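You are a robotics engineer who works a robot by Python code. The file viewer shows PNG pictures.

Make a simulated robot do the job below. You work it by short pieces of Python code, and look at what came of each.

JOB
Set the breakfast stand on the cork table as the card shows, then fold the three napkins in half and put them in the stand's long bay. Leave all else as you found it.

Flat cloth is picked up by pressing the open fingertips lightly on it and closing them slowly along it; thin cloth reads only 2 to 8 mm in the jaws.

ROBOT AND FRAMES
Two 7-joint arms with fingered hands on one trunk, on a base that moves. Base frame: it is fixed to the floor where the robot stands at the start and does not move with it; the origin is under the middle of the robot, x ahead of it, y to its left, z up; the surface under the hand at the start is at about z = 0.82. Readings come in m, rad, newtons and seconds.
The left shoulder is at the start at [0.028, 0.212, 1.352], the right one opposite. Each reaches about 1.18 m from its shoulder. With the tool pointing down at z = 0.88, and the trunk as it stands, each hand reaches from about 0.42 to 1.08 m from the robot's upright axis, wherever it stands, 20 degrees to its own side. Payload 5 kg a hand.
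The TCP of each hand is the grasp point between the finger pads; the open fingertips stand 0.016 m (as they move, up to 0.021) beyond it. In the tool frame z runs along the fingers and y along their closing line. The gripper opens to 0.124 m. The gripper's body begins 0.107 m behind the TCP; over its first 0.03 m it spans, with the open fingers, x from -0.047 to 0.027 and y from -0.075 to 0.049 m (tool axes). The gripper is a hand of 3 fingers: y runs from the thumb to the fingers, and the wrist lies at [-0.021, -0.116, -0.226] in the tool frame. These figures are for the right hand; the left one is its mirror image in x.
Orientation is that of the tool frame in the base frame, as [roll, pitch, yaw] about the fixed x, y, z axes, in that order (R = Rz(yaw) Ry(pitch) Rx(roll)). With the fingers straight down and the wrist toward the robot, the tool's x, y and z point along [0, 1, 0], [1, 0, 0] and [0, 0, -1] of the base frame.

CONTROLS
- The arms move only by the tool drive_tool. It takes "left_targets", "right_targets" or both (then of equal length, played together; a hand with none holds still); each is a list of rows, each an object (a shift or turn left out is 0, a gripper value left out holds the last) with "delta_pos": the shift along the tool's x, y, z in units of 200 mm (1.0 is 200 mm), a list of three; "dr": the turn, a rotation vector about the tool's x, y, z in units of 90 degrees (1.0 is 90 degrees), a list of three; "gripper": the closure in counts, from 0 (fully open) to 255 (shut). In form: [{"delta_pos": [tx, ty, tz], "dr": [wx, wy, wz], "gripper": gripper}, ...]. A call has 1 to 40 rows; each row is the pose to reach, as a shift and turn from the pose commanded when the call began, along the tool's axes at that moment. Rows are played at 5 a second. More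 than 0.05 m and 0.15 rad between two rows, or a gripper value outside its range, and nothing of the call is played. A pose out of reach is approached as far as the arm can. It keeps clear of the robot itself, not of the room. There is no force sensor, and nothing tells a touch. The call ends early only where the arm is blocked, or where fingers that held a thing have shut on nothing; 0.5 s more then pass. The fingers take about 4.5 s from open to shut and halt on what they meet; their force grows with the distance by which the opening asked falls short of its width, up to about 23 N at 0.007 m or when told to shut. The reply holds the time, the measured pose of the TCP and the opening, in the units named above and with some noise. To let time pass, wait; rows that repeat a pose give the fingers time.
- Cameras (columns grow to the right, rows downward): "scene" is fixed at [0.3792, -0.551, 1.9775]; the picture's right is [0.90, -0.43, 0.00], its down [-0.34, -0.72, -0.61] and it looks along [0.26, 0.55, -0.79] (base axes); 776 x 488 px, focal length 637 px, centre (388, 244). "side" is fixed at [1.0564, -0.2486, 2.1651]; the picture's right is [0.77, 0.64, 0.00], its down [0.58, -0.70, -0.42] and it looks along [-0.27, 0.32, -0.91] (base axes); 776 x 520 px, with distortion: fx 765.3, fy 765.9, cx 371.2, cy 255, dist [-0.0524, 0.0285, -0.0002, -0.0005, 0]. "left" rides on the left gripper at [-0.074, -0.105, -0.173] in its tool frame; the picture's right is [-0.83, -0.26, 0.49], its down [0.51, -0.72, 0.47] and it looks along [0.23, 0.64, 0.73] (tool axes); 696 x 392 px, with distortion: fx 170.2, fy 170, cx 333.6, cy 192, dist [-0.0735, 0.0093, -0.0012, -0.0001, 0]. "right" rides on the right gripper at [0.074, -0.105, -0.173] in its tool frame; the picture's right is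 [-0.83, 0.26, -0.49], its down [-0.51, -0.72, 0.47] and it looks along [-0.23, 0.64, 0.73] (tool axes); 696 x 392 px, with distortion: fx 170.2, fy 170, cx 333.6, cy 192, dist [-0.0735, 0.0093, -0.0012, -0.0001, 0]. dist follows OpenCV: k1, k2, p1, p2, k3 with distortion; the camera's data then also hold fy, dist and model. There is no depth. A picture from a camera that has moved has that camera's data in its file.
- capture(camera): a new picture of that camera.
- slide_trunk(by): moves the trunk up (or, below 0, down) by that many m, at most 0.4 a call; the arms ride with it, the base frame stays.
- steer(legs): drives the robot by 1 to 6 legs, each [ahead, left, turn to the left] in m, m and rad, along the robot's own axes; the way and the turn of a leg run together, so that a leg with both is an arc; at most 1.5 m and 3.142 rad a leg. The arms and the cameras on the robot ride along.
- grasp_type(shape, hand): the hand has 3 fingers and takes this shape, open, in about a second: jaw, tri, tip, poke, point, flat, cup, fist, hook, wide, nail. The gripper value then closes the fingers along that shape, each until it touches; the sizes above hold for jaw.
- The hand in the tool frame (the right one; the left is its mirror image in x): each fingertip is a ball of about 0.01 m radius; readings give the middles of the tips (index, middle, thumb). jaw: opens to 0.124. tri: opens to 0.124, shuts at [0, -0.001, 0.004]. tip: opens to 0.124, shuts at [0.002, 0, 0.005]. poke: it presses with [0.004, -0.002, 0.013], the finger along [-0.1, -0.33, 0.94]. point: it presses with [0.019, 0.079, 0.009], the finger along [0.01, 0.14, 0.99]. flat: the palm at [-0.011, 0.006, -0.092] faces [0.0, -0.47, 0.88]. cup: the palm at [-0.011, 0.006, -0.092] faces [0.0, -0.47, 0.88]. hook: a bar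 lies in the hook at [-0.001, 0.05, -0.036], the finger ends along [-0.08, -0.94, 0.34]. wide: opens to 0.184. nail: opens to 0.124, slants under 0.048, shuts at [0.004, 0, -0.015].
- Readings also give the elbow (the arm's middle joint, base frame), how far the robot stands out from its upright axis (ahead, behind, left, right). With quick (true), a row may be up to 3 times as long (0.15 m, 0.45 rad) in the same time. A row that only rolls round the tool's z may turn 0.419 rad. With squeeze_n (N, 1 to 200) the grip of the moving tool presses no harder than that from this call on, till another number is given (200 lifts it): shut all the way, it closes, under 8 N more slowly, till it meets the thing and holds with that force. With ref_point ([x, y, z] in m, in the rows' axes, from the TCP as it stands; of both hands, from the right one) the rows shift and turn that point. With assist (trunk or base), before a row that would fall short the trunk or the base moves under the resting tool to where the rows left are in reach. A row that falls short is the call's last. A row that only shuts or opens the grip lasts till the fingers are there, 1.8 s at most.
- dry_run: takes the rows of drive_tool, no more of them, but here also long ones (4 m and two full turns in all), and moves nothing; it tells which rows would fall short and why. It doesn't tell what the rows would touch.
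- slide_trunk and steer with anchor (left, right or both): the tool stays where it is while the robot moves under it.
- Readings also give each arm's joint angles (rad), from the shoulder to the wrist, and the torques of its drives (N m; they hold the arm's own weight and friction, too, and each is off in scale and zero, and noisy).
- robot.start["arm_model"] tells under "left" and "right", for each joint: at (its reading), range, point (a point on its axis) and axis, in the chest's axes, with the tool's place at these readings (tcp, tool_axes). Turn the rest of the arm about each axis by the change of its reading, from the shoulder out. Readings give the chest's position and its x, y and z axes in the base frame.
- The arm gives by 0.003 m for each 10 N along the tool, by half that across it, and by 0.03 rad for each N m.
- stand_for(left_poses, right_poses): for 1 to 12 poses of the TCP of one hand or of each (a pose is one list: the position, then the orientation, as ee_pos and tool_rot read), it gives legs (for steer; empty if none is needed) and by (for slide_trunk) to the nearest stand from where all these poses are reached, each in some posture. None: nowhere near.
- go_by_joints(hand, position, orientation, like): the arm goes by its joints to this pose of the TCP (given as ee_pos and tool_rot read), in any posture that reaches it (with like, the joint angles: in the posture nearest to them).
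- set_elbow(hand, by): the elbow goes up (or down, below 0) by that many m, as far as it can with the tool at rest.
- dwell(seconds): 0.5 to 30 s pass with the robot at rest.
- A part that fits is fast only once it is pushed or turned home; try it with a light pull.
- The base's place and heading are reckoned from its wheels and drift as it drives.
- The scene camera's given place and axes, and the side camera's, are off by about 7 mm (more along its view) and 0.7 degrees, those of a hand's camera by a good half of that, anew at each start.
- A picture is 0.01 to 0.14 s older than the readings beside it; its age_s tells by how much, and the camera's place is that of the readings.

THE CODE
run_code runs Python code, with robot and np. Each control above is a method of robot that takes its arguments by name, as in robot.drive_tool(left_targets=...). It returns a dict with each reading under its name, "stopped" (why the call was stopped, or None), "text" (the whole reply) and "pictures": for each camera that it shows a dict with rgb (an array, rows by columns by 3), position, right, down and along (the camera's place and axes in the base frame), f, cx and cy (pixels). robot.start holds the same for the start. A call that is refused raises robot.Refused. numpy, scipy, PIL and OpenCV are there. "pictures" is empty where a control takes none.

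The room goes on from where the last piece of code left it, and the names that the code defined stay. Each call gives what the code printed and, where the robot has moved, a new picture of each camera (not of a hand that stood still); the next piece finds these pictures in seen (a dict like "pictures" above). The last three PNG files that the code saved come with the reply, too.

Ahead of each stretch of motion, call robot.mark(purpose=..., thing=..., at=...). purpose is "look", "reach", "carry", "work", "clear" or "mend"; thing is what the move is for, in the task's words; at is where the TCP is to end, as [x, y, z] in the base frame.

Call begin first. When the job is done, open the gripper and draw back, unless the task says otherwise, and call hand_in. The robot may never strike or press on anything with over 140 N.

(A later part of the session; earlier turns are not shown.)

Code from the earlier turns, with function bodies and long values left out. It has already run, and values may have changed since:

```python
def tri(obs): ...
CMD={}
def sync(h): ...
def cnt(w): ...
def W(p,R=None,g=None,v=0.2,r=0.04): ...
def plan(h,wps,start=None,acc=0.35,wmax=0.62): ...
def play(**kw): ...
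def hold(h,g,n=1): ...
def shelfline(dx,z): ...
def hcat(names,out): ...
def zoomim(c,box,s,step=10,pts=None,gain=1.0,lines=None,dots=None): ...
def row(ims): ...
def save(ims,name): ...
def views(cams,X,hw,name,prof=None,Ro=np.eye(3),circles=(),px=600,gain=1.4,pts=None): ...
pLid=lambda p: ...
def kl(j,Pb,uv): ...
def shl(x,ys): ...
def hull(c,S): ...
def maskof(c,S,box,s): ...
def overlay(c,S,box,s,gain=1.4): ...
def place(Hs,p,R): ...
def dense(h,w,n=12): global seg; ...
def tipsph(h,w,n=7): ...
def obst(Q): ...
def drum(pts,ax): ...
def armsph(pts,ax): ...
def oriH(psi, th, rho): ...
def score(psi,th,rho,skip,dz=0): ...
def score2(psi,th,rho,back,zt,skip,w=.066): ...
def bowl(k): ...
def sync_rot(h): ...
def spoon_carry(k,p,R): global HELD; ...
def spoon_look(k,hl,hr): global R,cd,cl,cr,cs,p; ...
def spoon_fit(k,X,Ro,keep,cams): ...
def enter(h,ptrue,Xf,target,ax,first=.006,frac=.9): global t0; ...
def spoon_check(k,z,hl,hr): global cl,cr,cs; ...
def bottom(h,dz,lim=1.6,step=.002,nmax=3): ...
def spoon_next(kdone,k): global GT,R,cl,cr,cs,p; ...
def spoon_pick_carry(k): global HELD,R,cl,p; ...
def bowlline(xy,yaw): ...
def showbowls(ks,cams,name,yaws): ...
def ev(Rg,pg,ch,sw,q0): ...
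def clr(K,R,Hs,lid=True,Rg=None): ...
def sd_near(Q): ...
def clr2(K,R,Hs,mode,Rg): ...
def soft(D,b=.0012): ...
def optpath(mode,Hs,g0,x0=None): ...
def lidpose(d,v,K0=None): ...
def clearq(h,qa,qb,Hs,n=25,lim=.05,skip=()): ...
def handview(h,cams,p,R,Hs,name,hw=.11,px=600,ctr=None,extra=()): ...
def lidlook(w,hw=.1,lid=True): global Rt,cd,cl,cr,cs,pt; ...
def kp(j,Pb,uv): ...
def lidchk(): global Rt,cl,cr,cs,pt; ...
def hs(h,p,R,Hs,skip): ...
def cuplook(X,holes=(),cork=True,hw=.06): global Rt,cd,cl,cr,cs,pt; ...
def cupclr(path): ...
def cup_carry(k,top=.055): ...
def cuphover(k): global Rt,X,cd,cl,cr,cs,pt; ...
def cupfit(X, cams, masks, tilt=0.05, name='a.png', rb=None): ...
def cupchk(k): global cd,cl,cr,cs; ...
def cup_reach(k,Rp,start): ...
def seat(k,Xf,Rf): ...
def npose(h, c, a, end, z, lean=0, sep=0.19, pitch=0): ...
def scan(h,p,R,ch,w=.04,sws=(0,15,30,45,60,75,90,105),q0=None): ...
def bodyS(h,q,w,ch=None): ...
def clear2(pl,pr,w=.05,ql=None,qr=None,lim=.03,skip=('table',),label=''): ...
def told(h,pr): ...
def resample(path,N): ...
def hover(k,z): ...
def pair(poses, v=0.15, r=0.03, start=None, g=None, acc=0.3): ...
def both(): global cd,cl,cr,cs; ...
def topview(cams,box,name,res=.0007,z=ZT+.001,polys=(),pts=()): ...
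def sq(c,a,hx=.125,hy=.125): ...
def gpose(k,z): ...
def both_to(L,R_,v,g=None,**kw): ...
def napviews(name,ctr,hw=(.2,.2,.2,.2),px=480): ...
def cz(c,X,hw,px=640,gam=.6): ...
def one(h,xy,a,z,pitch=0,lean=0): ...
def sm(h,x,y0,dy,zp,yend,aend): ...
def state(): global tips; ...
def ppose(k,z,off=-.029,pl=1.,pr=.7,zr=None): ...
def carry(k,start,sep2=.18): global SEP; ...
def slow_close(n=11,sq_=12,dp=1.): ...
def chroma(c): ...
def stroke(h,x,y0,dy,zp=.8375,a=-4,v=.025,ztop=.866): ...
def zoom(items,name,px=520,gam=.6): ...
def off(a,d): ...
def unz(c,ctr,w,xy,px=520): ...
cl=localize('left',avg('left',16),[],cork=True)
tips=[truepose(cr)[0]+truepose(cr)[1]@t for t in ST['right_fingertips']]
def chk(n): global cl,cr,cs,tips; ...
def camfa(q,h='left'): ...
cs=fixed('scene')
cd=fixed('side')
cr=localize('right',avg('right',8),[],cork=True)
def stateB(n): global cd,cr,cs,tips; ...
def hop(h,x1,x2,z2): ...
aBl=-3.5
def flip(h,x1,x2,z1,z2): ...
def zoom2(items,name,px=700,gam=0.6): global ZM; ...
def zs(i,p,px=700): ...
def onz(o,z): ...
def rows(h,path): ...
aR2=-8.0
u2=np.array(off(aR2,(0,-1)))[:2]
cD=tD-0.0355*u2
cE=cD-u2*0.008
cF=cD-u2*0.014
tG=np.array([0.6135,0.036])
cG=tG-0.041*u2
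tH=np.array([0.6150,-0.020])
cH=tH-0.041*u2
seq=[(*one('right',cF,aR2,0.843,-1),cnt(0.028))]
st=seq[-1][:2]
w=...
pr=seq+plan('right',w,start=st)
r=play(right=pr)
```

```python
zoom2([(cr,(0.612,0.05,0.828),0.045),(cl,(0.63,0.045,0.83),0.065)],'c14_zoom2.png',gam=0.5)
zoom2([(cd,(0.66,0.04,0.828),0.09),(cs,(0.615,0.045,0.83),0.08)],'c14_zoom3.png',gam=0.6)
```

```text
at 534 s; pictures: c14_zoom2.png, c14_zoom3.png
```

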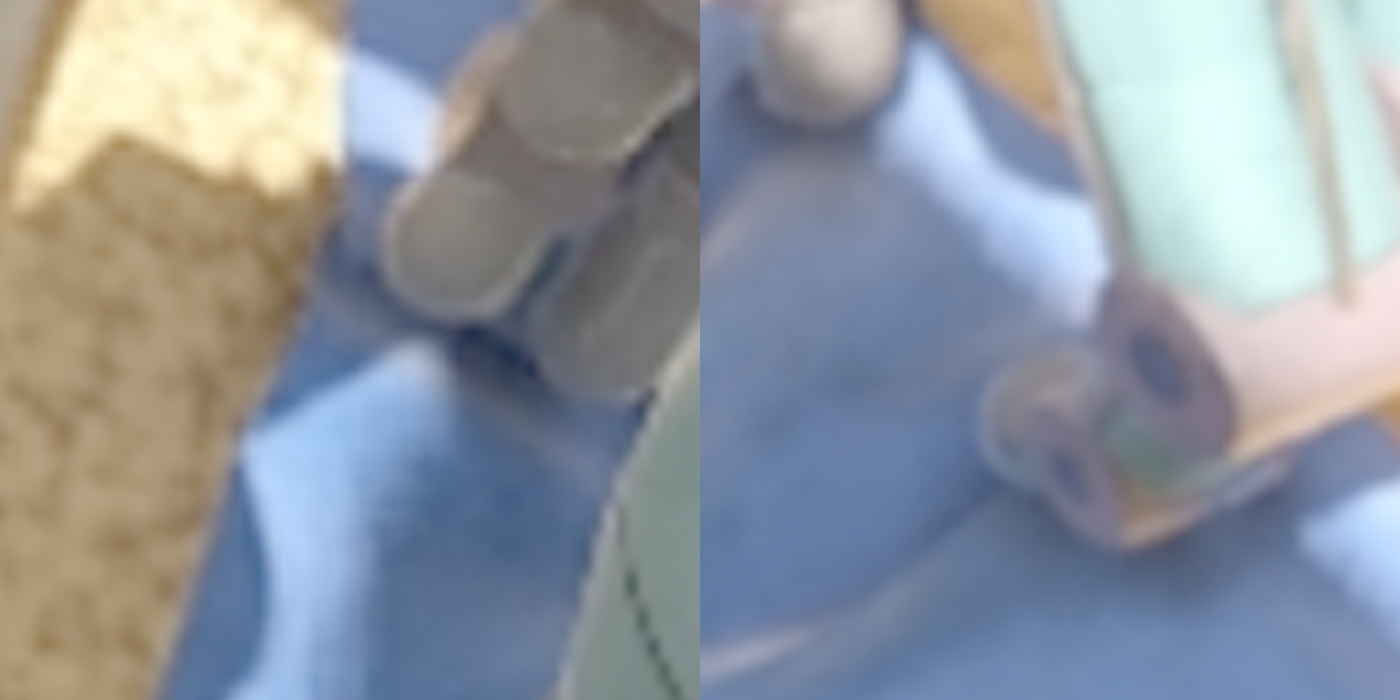

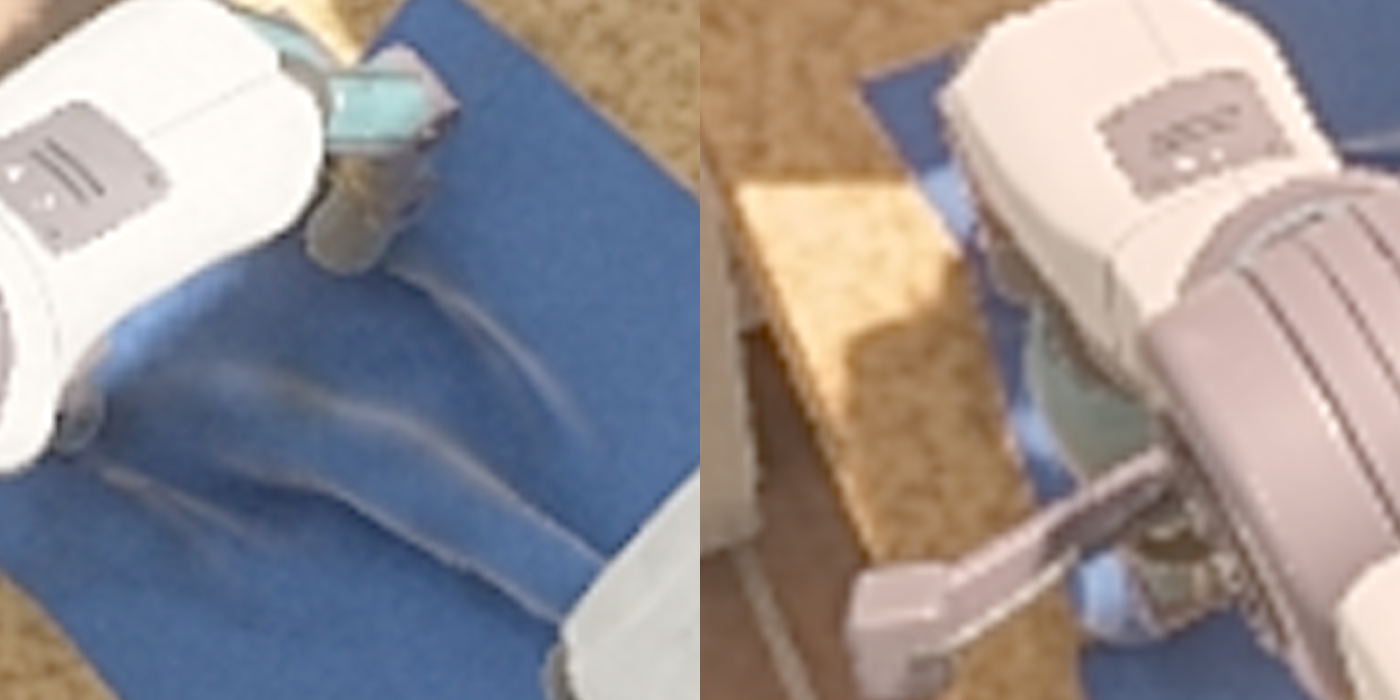

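```python
xl2=np.array([0.795,0.0245])
cI=np.array([0.632,0.028])
robot.mark(purpose='work',thing='blue napkin',at=[*xl2,0.922])
pr=plan('right',[W(*one('right',cH,aR2,0.862,-4),g=cnt(0.055),v=0.06,r=0.008),W(*one('right',cI,aBl,0.885,0),v=0.06,r=0.001)])
pl=hold('left',None,3)+plan('left',[W(*one('left',xl2,aBl,0.922,0.2),v=0.04,r=0.001)])
n=max(len(pl),len(pr)); pl+= [pl[-1]]*(n-len(pl)); pr+=[pr[-1]]*(n-len(pr))
print(n); clear2(pl,pr,w=0.055,lim=0.05)
```

```text
12
 rows 12 | l sw 41..41 end 41 lim 0.37(j6) | r sw 67..70 end 70 lim 0.34(j4) []
at 534 s; pictures: none, as the robot has not moved
```

```python
r=play(left=pl,right=pr)
if r['stopped']: sync('left'); sync('right')
state()
napviews('c15_nap.png',(0.70,0.03,0.84))
topview([cr,cd,cl],(0.56,0.88,-0.11,0.19),'c15_top.png',res=0.0007,z=0.825,pts=[t[:2] for t in tips])
```

```text
STOPPED: stopped in row 4 (right hand): the held thing left the tool; the commanded pose is now the measured one
clock: 534.8
left_ee_pos: [0.8074, 0.0264, 0.8634]
left_tool_rot: [3.14, -0.002, -0.061]
left_gripper_width: 0.0
left_shape: jaw
left_fingertips: [[-0.0084, 0.0033, 0.0046], [0.0166, 0.0043, 0.0047], [0.0015, -0.0105, 0.0058]]
left_joint angles: [0.531, 0.588, -0.375, 1.876, 1.264, -1.578, -1.031]
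left_joint torques: [28.66, 14.48, 9.8, 11.77, 0.85, 0.25, 0.54]
left_elbow: [0.4489, 0.3258, 0.975]
right_ee_pos: [0.6289, 0.0213, 0.8683]
right_tool_rot: [3.1, 0.0, 3.035]
right_gripper_width: 0.0526
right_shape: jaw
right_fingertips: [[0.0086, 0.0371, 0.0046], [-0.0155, 0.0367, 0.0049], [-0.0001, -0.0382, 0.0041]]
right_joint angles: [1.136, 0.499, -1.567, 2.171, 0.764, -0.96, 0.227]
right_joint torques: [37.25, -1.95, 19.56, 10.8, -0.19, 1.3, 0.2]
right_elbow: [0.6428, -0.5489, 1.083]
left joints allow a turn about the tool's z of: [2.618, -1.396]
right joints allow a turn about the tool's z of: [1.92, -2.269]
trunk travel left (down, up): [-0.535, 0.028]
robot x, y, heading: [0.2706, -0.1418, 0.006]
stands out: [0.62, 0.26, 0.56, 0.48]
chest position: [0.2794, -0.1397, 1.3574]
chest axes: [[0.9734, 0.002, -0.2291], [-0.0021, 1.0, -0.0002], [0.2291, 0.0007, 0.9734]]
stopped in row 4 (right hand): the held thing left the tool; the commanded pose is now the measured one
left pos [0.8074 0.0264 0.8634] err mm [ 13.7   0.6 -56.6] rot err [ 0.002 -0.002  0.   ] w 0.0 elbow [0.4489, 0.3258, 0.975] q [0.531, 0.588, -0.375, 1.876, 1.264, -1.578, -1.031] t 534.8
right pos [0.6289 0.0213 0.8683] err mm [ -6.8  -4.7 -15. ] rot err [ 0.041 -0.003 -0.045] w 0.0526 elbow [0.6428, -0.5489, 1.083] q [1.136, 0.499, -1.567, 2.171, 0.764, -0.96, 0.227] t 534.8
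left [-0.4  3.4  2.4] [[-0.0084, 0.0033, 0.0046], [0.0166, 0.0043, 0.0047], [0.0015, -0.0105, 0.0058]]
right [ 0.3 -0.3  1.8] [[0.0086, 0.0371, 0.0046], [-0.0155, 0.0367, 0.0049], [-0.0001, -0.0382, 0.0041]]
left e [ 0.0014 -0.002   0.0024 -0.0003 -0.0049  0.0039] holes 0 [] cork 22 0.18
right e [-0.0041  0.0022  0.0017  0.0052  0.0027 -0.004 ] holes 0 [] cork 21 0.06
left true [0.8089 0.0247 0.8656] true-cmd [ 0.0015 -0.0017  0.0022]
right true [0.6254 0.0236 0.8698] true-cmd [-0.0035  0.0023  0.0015]
[[ 0.8004  0.0219  0.861 ]
 [ 0.8253  0.0195  0.861 ]
 [ 0.811   0.0351  0.8598]
 [ 0.621   0.0616  0.867 ]
 [ 0.645   0.0585  0.8666]
 [ 0.6213 -0.0142  0.864 ]]
at 535 s; pictures: scene, right, left, side, c15_nap.png, c15_top.png
```

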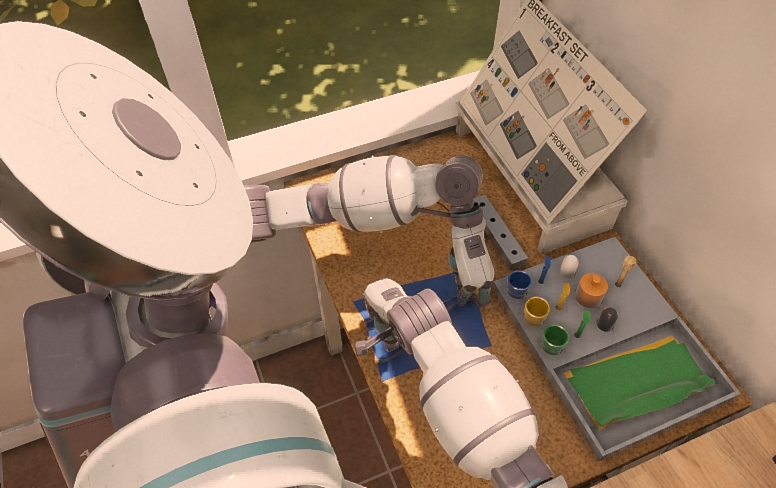

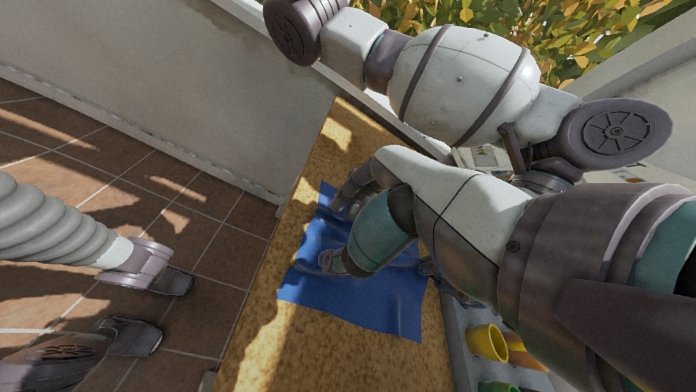

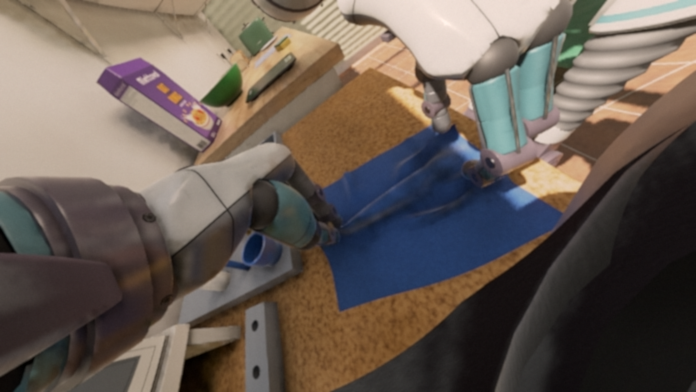

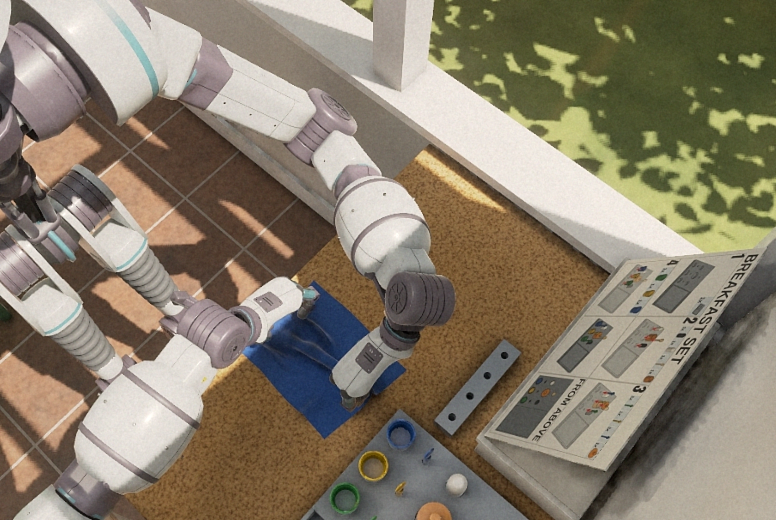

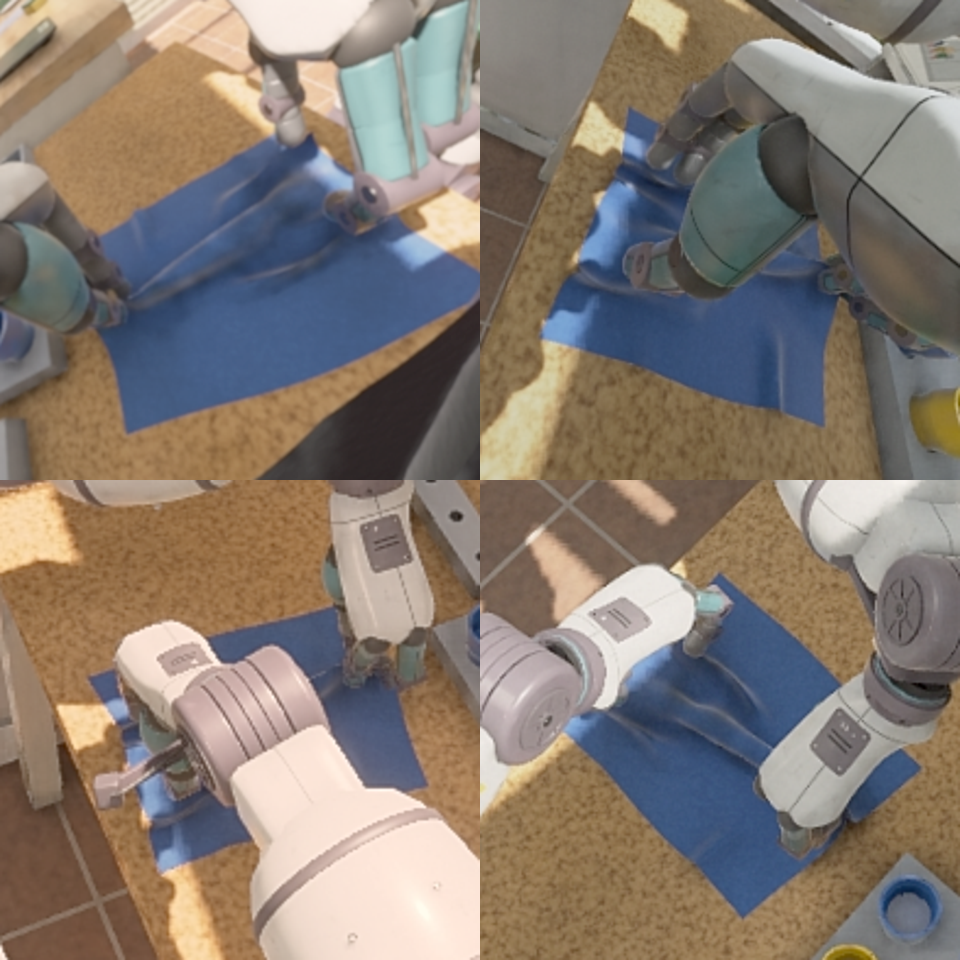

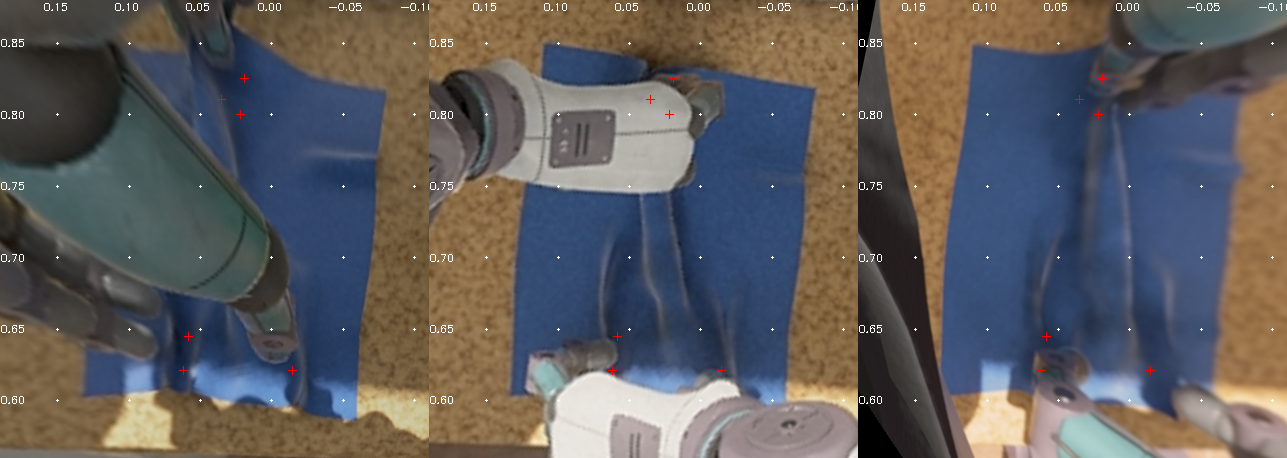

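```python
robot.mark(purpose='work',thing='blue napkin',at=[*xl2,0.922])
pr=plan('right',[W(*one('right',cI,aBl,0.885,0),v=0.03,r=0.001)])
pl=plan('left',[W(*one('left',xl2,aBl,0.922,0.2),v=0.04,r=0.001)])
r=play(left=pl,right=pr)
if r['stopped']: sync('left'); sync('right')
state()
napviews('c16_nap.png',(0.70,0.03,0.84))
topview([cr,cd,cl],(0.56,0.88,-0.11,0.19),'c16_top.png',res=0.0007,z=0.825,pts=[t[:2] for t in tips])
```

```text
left pos [0.7935 0.0256 0.9201] err mm [-0.2 -0.2  0.1] rot err [ 0.002 -0.002  0.   ] w 0.0 elbow [0.4581, 0.3391, 0.9871] q [0.56, 0.616, -0.349, 1.976, 1.314, -1.635, -0.932] t 537.1
right pos [0.6355 0.0258 0.8835] err mm [-0.2 -0.2  0.2] rot err [-0.002 -0.004 -0.004] w 0.0526 elbow [0.6631, -0.533, 1.098] q [1.192, 0.464, -1.567, 2.155, 0.846, -1.009, 0.194] t 537.1
left [-0.6  3.   2. ] [[-0.0084, 0.0033, 0.0046], [0.0166, 0.0043, 0.0047], [0.0015, -0.0105, 0.0058]]
right [-0.4  0.9 -0.8] [[0.0086, 0.0371, 0.0046], [-0.0155, 0.0367, 0.0049], [-0.0001, -0.0382, 0.0041]]
left e [ 0.0014 -0.0022  0.0023  0.0005 -0.0047  0.0035] holes 0 [] cork 32 0.13
right e [-0.0041  0.0023  0.0017  0.0045  0.0028 -0.0038] holes 0 [] cork 27 0.07
left true [0.7954 0.0243 0.9225] true-cmd [ 0.0017 -0.0015  0.0025]
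right true [0.6324 0.028  0.8852] true-cmd [-0.0033  0.002   0.0019]
[[ 0.7868  0.0215  0.9179]
 [ 0.8117  0.0191  0.918 ]
 [ 0.7975  0.0347  0.9167]
 [ 0.6263  0.0656  0.8806]
 [ 0.6503  0.0635  0.8803]
 [ 0.6298 -0.0101  0.8811]]
at 537 s; pictures: scene, right, left, side, c16_nap.png, c16_top.png
```

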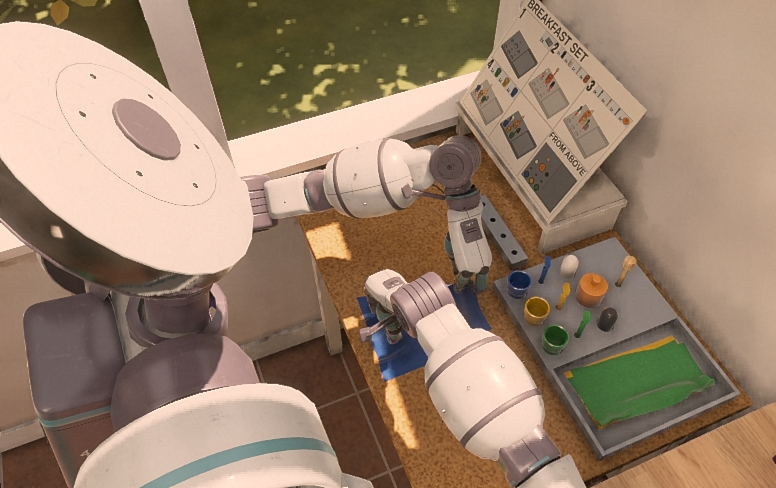

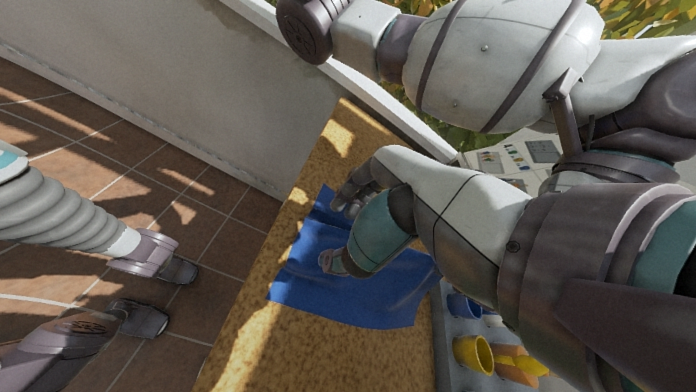

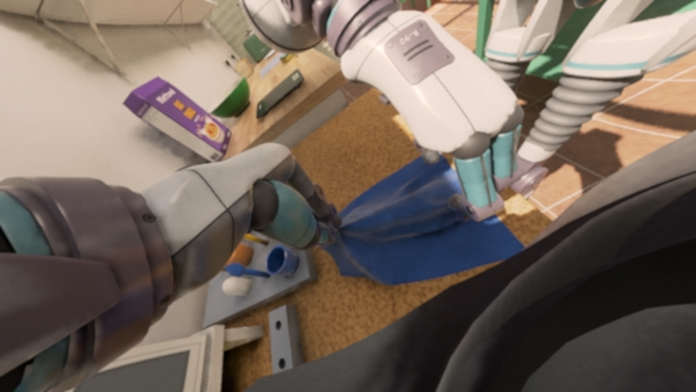

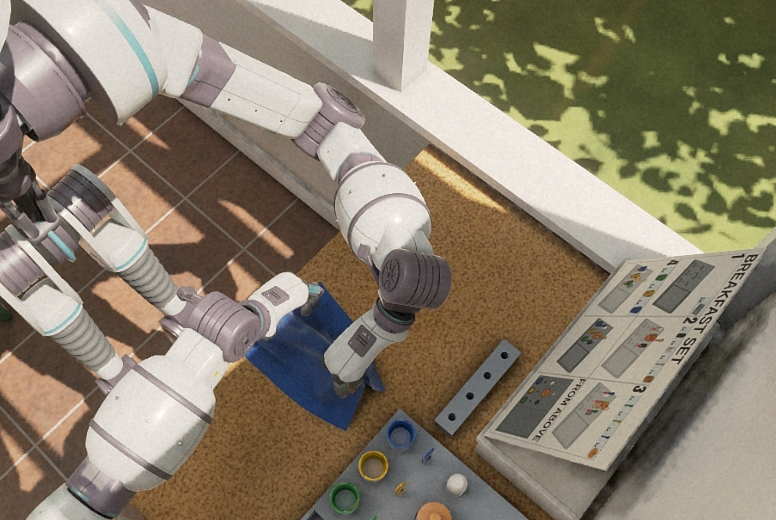

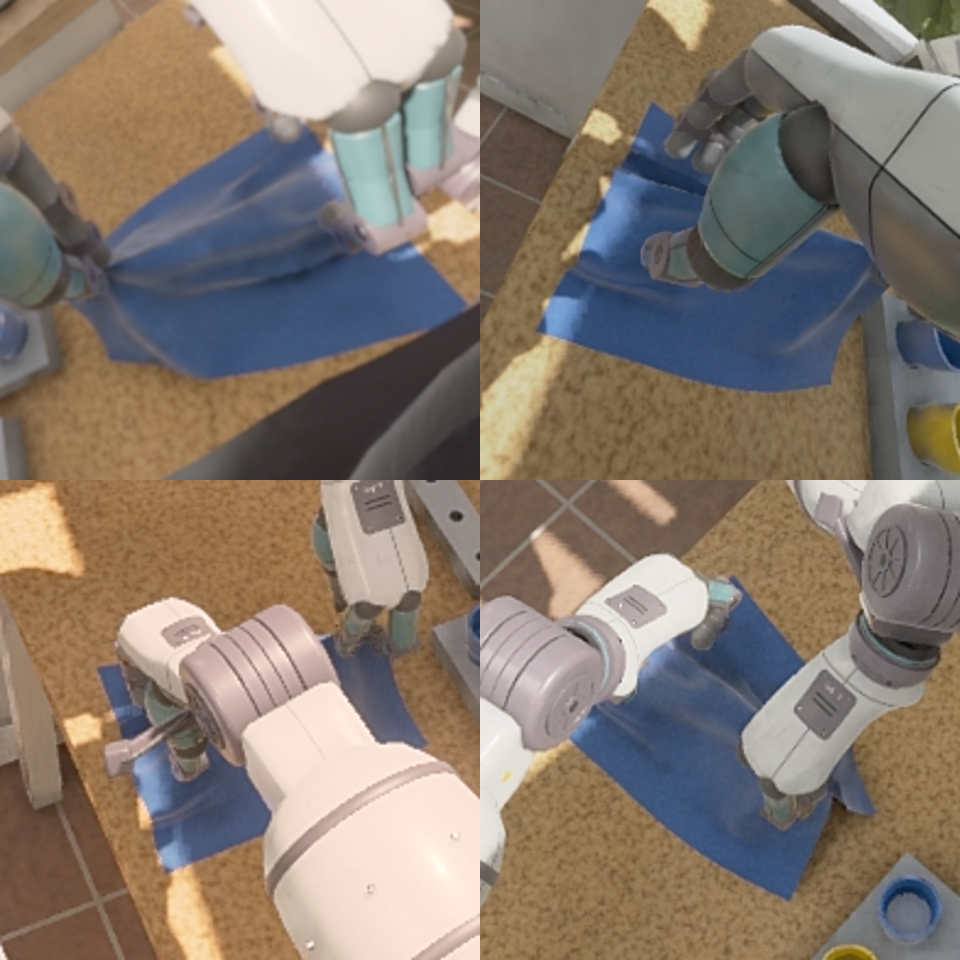

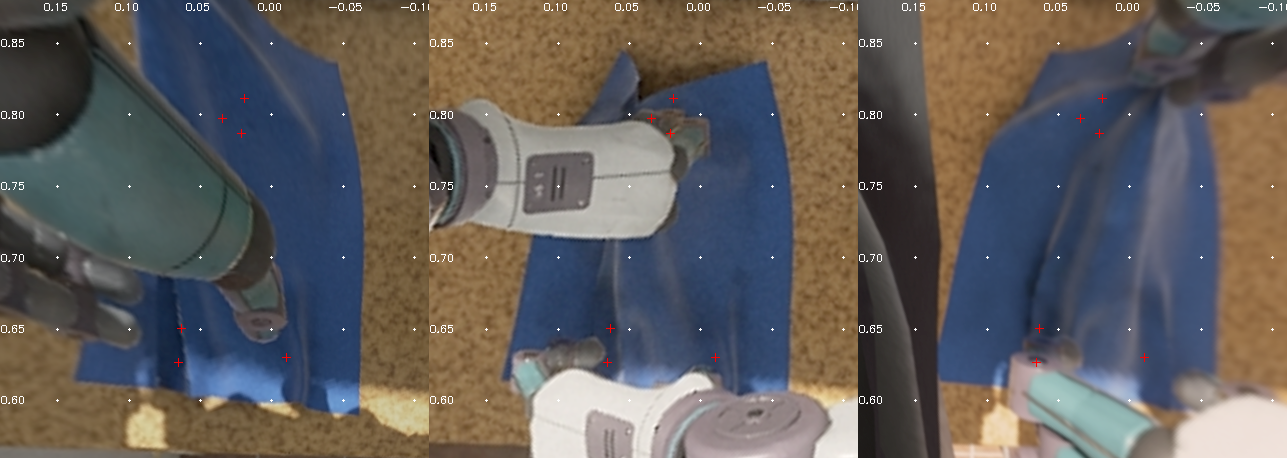

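```python
aR3=-6.0
u3=np.array(off(aR3,(0,-1)))[:2]
fJ=np.array([0.6395,0.108]); cJ=fJ+0.030*u3
fK=np.array([0.6540,0.153]); cK=fK+0.030*u3
xl3=np.array([0.789,0.040])
robot.mark(purpose='mend',thing='blue napkin',at=[*cK,0.8428])
p1=plan('right',[W(*one('right',cJ+[0,-0.002],aR3,0.862,10),g=cnt(0.04),v=0.08,r=0.008),W(*one('right',cJ,aR3,0.8428,10),v=0.035,r=0.0008)])
p2=plan('right',[W(*one('right',cK,aR3,0.8428,10),v=0.04,r=0.001)],start=p1[-1][:2])
pr=p1+p2
l0=CMD['left']; l1=one('left',xl3,aBl,0.918,0.2)
pl=hold('left',None,len(p1))+[(l0[0]+(l1[0]-l0[0])*(i+1)/len(p2),l1[1],None) for i in range(len(p2))]
print(len(pr)); clear2(pl,pr,w=0.04,lim=0.05)
```

```text
15
 rows 15 | l sw 42..43 end 43 lim 0.37(j6) | r sw 67..69 end 67 lim 0.37(j4) [('larm-rhand', 0.039, 14), ('lhand-rarm', 0.041, 14), ('larm-rarm', 0.044, 14)]
at 537 s; pictures: none, as the robot has not moved
```

```python
r=play(left=pl,right=pr)
if r['stopped']: sync('left'); sync('right')
state()
napviews('c17_nap.png',(0.69,0.06,0.84))
topview([cr,cd,cl],(0.56,0.88,-0.10,0.21),'c17_top.png',res=0.0007,z=0.825,pts=[t[:2] for t in tips])
```

```text
left pos [0.7876 0.0408 0.9165] err mm [-0.1 -0.5  0.5] rot err [ 0.002 -0.002  0.   ] w 0.0 elbow [0.4472, 0.349, 0.9901] q [0.538, 0.642, -0.328, 1.983, 1.332, -1.628, -0.953] t 540.7
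right pos [0.653  0.1208 0.843 ] err mm [-1.6 -0.4  1.9] rot err [0.005 0.001 0.001] w 0.0398 elbow [0.694, -0.3991, 1.0831] q [1.208, 0.176, -1.602, 1.878, 0.859, -1.157, 0.251] t 540.7
left [-0.3  2.2  2. ] [[-0.0084, 0.0033, 0.0046], [0.0166, 0.0043, 0.0047], [0.0015, -0.0105, 0.0058]]
right [-2.7 -1.2  0.1] [[0.0082, 0.0284, 0.0051], [-0.0159, 0.0298, 0.0056], [-0.0004, -0.031, 0.0042]]
left e [ 0.0014 -0.0021  0.0019  0.0001 -0.0036  0.0033] holes 0 [] cork 31 0.1
right e [-0.0047  0.0024  0.0019  0.0021 -0.0002 -0.0039] holes 0 [] cork 18 0.17
left true [0.7893 0.0395 0.9184] true-cmd [ 0.0016 -0.0018  0.0024]
right true [0.6494 0.1227 0.845 ] true-cmd [-0.0052  0.0016  0.0039]
[[0.7808 0.0367 0.9138]
 [0.8057 0.0342 0.9139]
 [0.7914 0.0499 0.9126]
 [0.6441 0.1506 0.8352]
 [0.6682 0.1493 0.8344]
 [0.6464 0.0916 0.846 ]]
at 541 s; pictures: scene, right, left, side, c17_nap.png, c17_top.png
```

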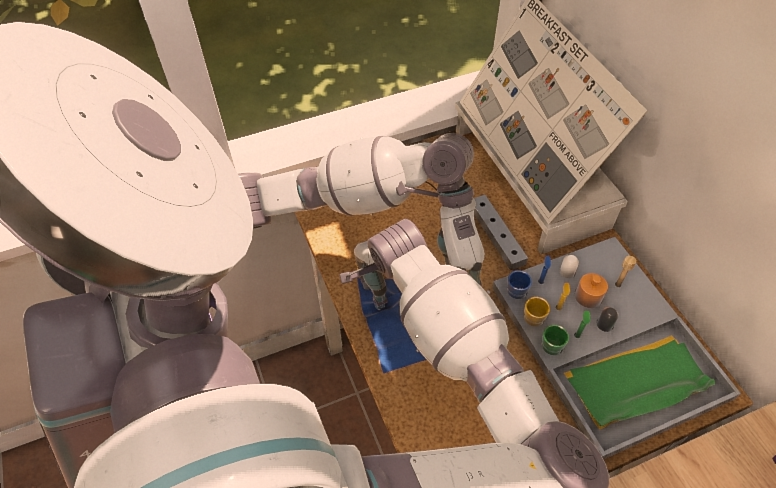

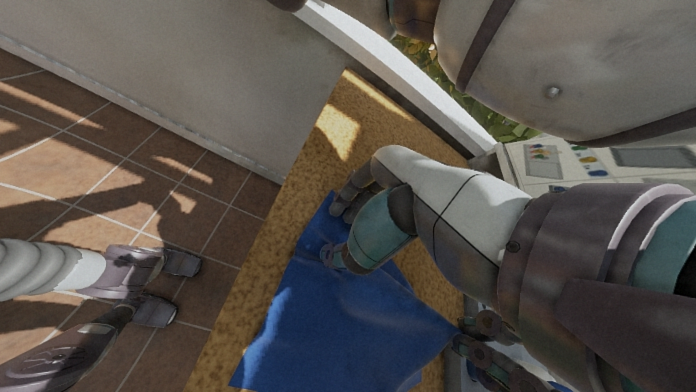

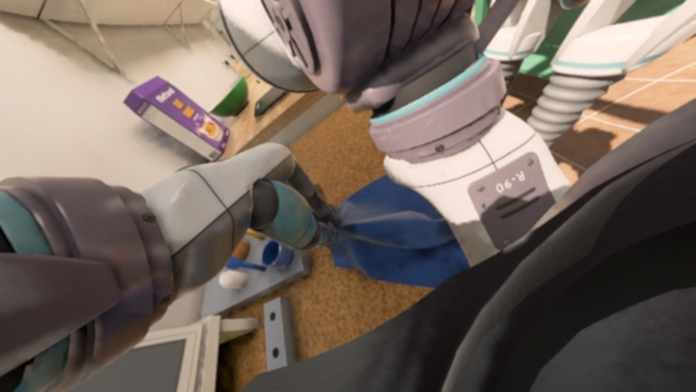

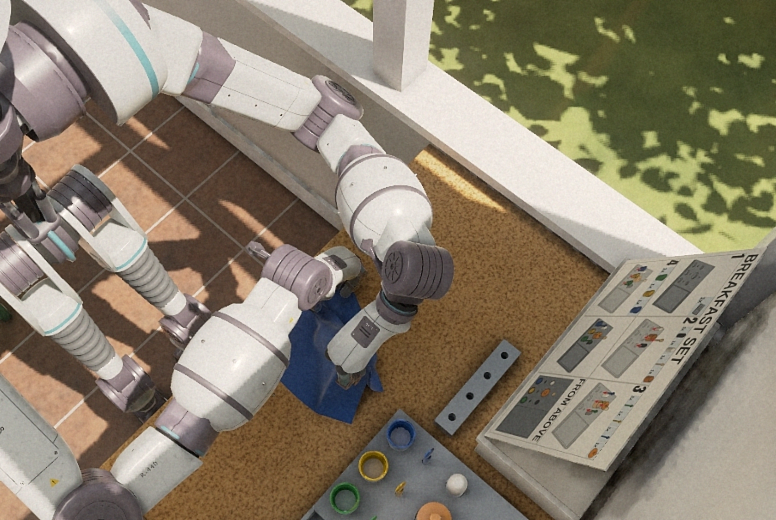

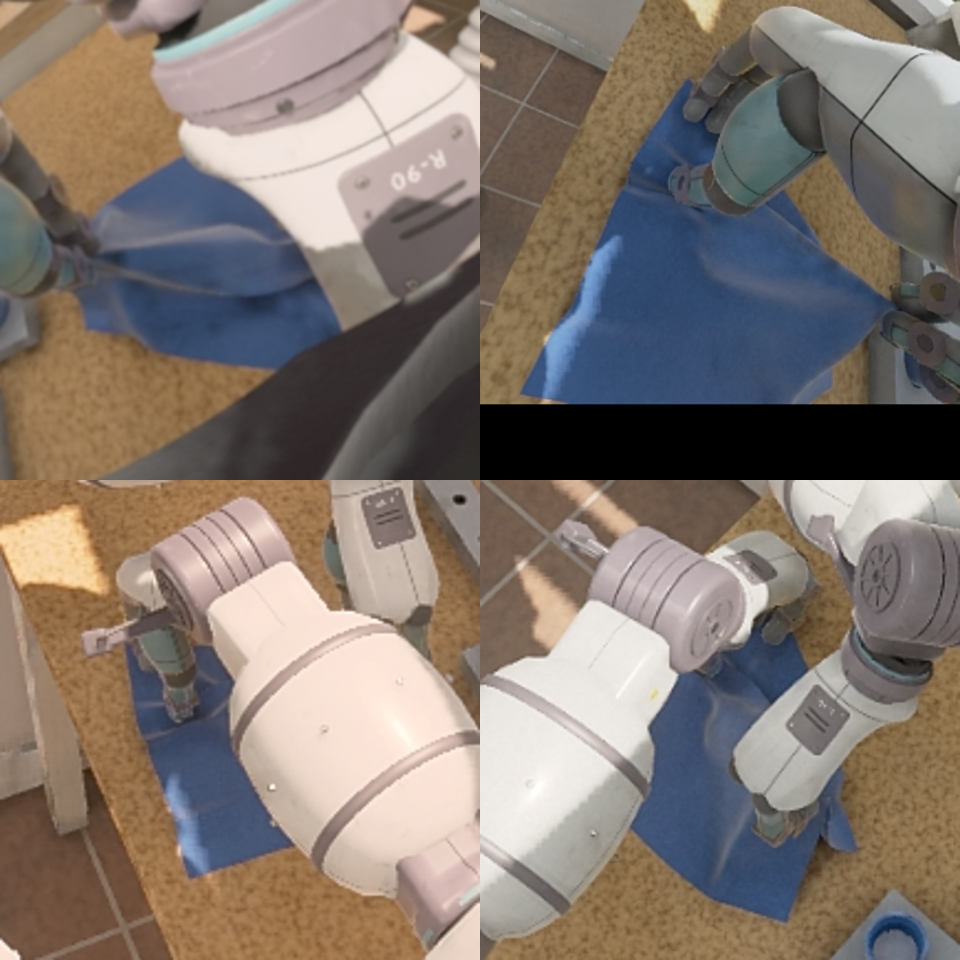

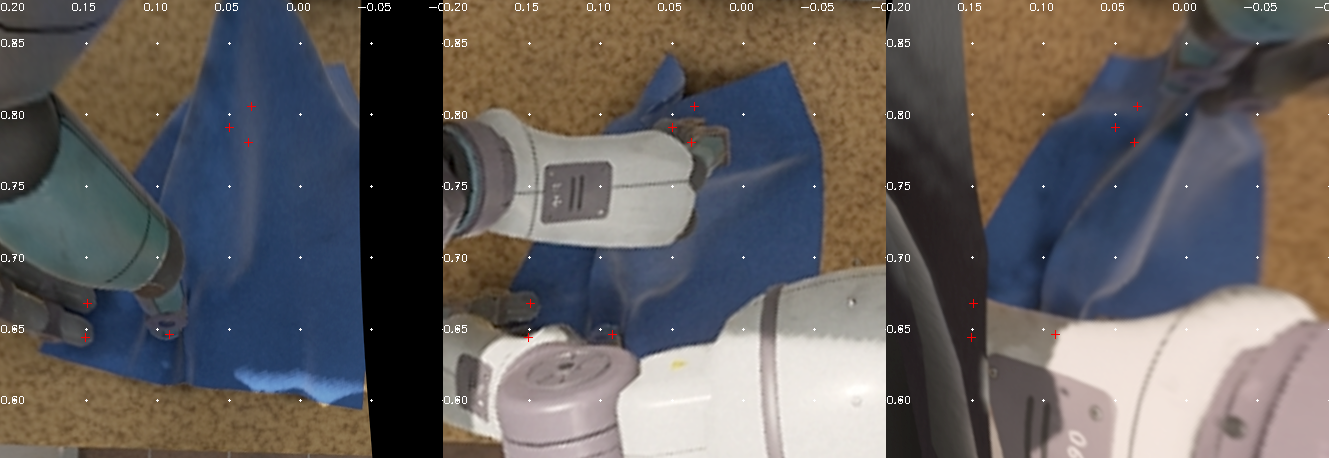

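```python
aR3=-8.0
u3=np.array(off(aR3,(0,-1)))[:2]
fL=np.array([0.6445,0.1125]); cL=fL+0.035*u3
fM=np.array([0.6395,0.0845]); cM=fM+0.035*u3
robot.mark(purpose='reach',thing='blue napkin',at=[*cM,0.8436])
p1=plan('right',[W(*one('right',cK+[0,-0.002],-6,0.860,10),g=cnt(0.05),v=0.06,r=0.006),W(*one('right',cL+[0,0.002],aR3,0.860,10),v=0.08,r=0.006),W(*one('right',cL,aR3,0.8436,10),v=0.035,r=0.0008)])
p2=plan('right',[W(*one('right',cM,aR3,0.8436,10),v=0.03,r=0.001)],start=p1[-1][:2])
pr=p1+p2
xl4=np.array([0.795,0.030])
l0=CMD['left']; l1=one('left',xl4,aBl,0.922,0.2)
pl=hold('left',None,len(p1))+[(l0[0]+(l1[0]-l0[0])*(i+1)/len(p2),l1[1],None) for i in range(len(p2))]
print(len(pr)); clear2(pl,pr,w=0.05,lim=0.04)
r=play(left=pl,right=pr)
if r['stopped']: sync('left'); sync('right')
state()
zoom2([(cr,(0.63,0.05,0.83),0.08),(cl,(0.66,0.05,0.835),0.10)],'c18_zoom.png')
topview([cr,cd,cl],(0.56,0.88,-0.10,0.21),'c18_top.png',res=0.0007,z=0.825,pts=[t[:2] for t in tips])
```

```text
13
 rows 13 | l sw 42..43 end 42 lim 0.37(j6) | r sw 67..68 end 68 lim 0.48(j4) [('larm-rhand', 0.037, 0)]
left pos [0.7936 0.0314 0.9204] err mm [-0.1  0.1  0.4] rot err [ 0.002 -0.002  0.   ] w 0.0 elbow [0.457, 0.3432, 0.99] q [0.559, 0.627, -0.346, 1.972, 1.325, -1.634, -0.939] t 543.8
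right pos [0.6382 0.0484 0.8432] err mm [-0.1  0.6  1.3] rot err [ 0.002 -0.002  0.004] w 0.0498 elbow [0.679, -0.4709, 1.0851] q [1.19, 0.328, -1.611, 2.033, 0.813, -1.164, 0.293] t 543.8
left [-1.7  2.5  1.4] [[-0.0084, 0.0033, 0.0046], [0.0166, 0.0043, 0.0047], [0.0015, -0.0105, 0.0058]]
right [0.9 3.6 1.3] [[0.0093, 0.0321, 0.0042], [-0.0165, 0.0352, 0.0049], [-0.0009, -0.0359, 0.0037]]
left e [ 0.0015 -0.002   0.0023  0.0009 -0.0038  0.0036] holes 0 [] cork 39 0.1
right e [-0.0041  0.0026  0.0023  0.0038  0.002  -0.0032] holes 0 [] cork 38 0.09
left true [0.7953 0.03   0.9226] true-cmd [ 0.0016 -0.0013  0.0026]
right true [0.6349 0.0494 0.8459] true-cmd [-0.0034  0.0016  0.004 ]
[[0.7867 0.0272 0.9179]
 [0.8116 0.0248 0.918 ]
 [0.7974 0.0404 0.9168]
 [0.63   0.0814 0.8363]
 [0.6559 0.0807 0.835 ]
 [0.6308 0.0137 0.8483]]
at 544 s; pictures: scene, right, left, side, c18_zoom.png, c18_top.png
```

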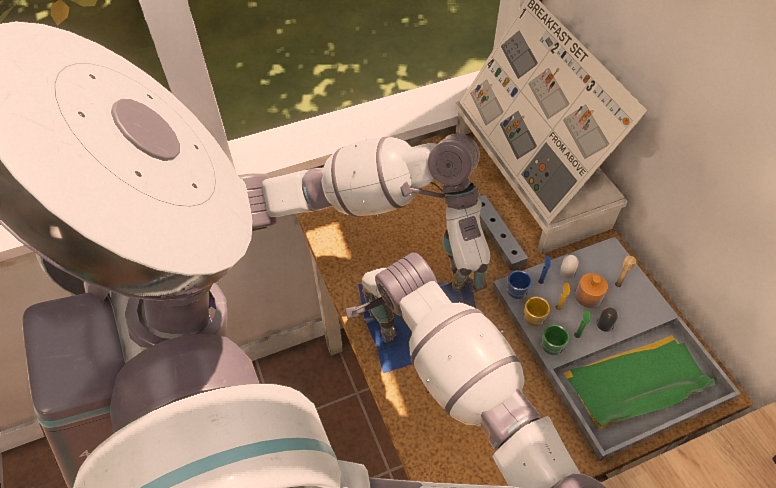

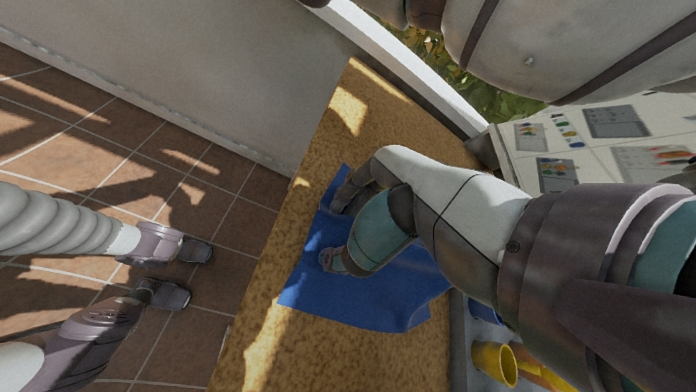

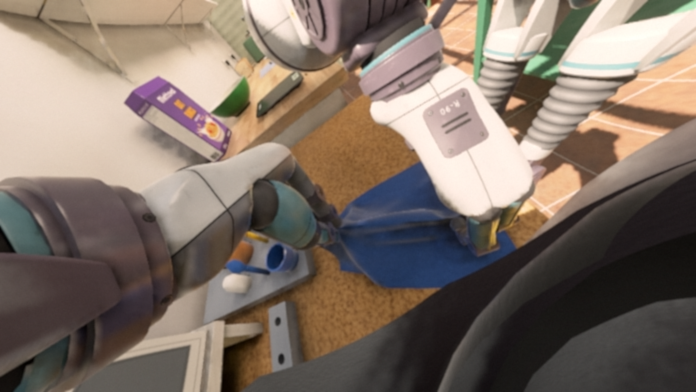

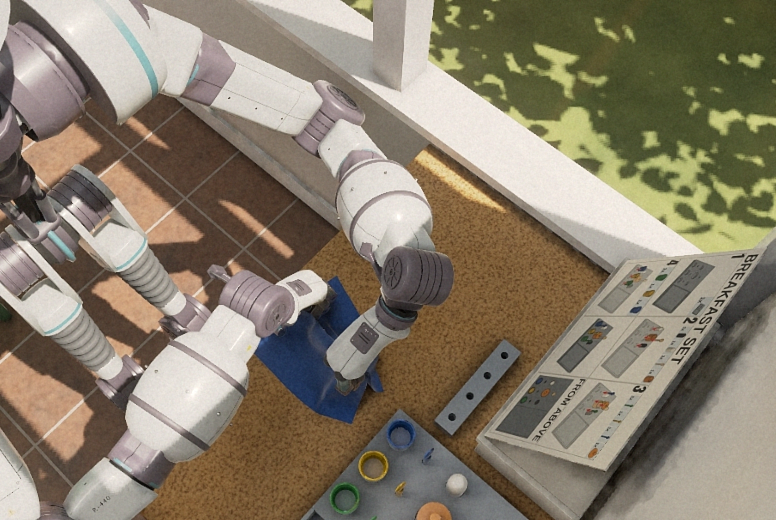

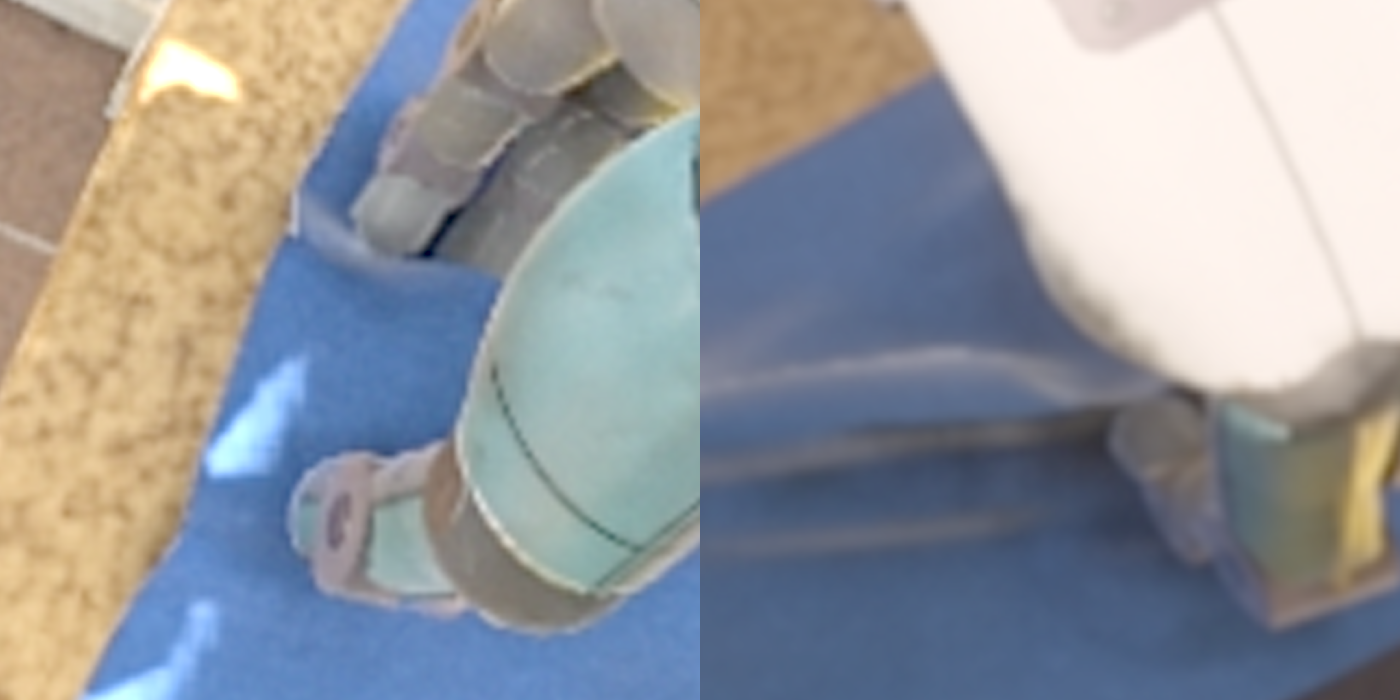

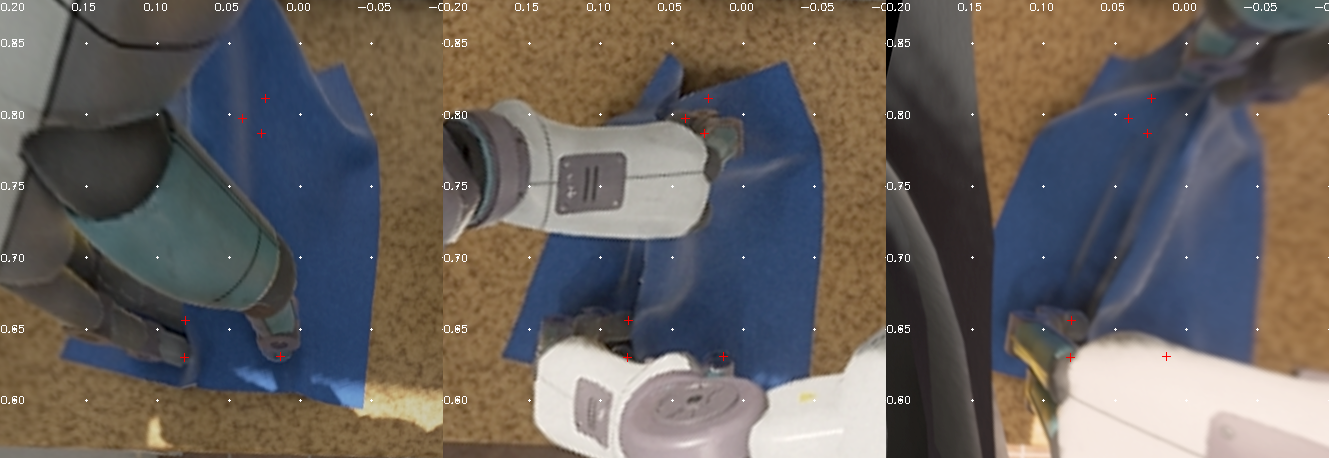

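```python
xl5=np.array([0.775,0.036]); cN=np.array([0.630,0.056])
robot.mark(purpose='work',thing='blue napkin',at=[*xl5,0.955])
pr=plan('right',[W(*one('right',cM+[0,0.003],aR3,0.865,8),g=cnt(0.06),v=0.05,r=0.008),W(*one('right',cN,aR3,0.882,0),v=0.05,r=0.001)])
pl=hold('left',None,2)+plan('left',[W(*one('left',xl5,aBl,0.955,0.2),v=0.035,r=0.001)])
n=max(len(pl),len(pr)); pl+= [pl[-1]]*(n-len(pl)); pr+=[pr[-1]]*(n-len(pr))
print(n); clear2(pl,pr,w=0.06,lim=0.06)
```

```text
8
 rows 8 | l sw 42..43 end 43 lim 0.34(j6) | r sw 66..68 end 66 lim 0.38(j4) []
at 544 s; pictures: none, as the robot has not moved
```

```python
r=play(left=pl,right=pr)
if r['stopped']: sync('left'); sync('right')
state()
zoom2([(cr,(0.645,0.06,0.835),0.12),(cl,(0.68,0.06,0.85),0.13)],'c19_zoom.png')
topview([cr,cd,cs],(0.56,0.88,-0.10,0.21),'c19_top.png',res=0.0007,z=0.825,pts=[t[:2] for t in tips])
```

```text
left pos [0.7736 0.0375 0.9533] err mm [-0.1  0.2  0.3] rot err [ 0.002 -0.002  0.   ] w 0.0 elbow [0.4521, 0.3528, 0.996] q [0.55, 0.651, -0.304, 2.053, 1.363, -1.672, -0.881] t 546.2
right pos [0.6337 0.054  0.8798] err mm [ 0.   0.  -0.5] rot err [ 0.001  0.002 -0.002] w 0.0596 elbow [0.6649, -0.505, 1.083] q [1.168, 0.403, -1.564, 2.131, 0.761, -1.047, 0.309] t 546.2
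left [-0.7  2.7  3.1] [[-0.0084, 0.0033, 0.0046], [0.0166, 0.0043, 0.0047], [0.0015, -0.0105, 0.0058]]
right [-0.8  0.8 -1.1] [[0.0077, 0.0398, 0.0056], [-0.0155, 0.0403, 0.0048], [-0.0003, -0.0414, 0.0046]]
left e [ 0.0016 -0.002   0.0021  0.0007 -0.0039  0.0037] holes 0 [] cork 43 0.11
right e [-0.0042  0.002   0.0018  0.0041  0.0029 -0.0034] holes 0 [] cork 43 0.08
left true [0.7754 0.0363 0.9554] true-cmd [ 0.0017 -0.001   0.0024]
right true [0.6303 0.0558 0.8825] true-cmd [-0.0034  0.0018  0.0022]
[[0.7669 0.0335 0.9507]
 [0.7918 0.031  0.9508]
 [0.7775 0.0467 0.9496]
 [0.6284 0.0963 0.877 ]
 [0.6514 0.0935 0.8777]
 [0.6245 0.0148 0.8778]]
at 546 s; pictures: scene, right, left, side, c19_zoom.png, c19_top.png
```

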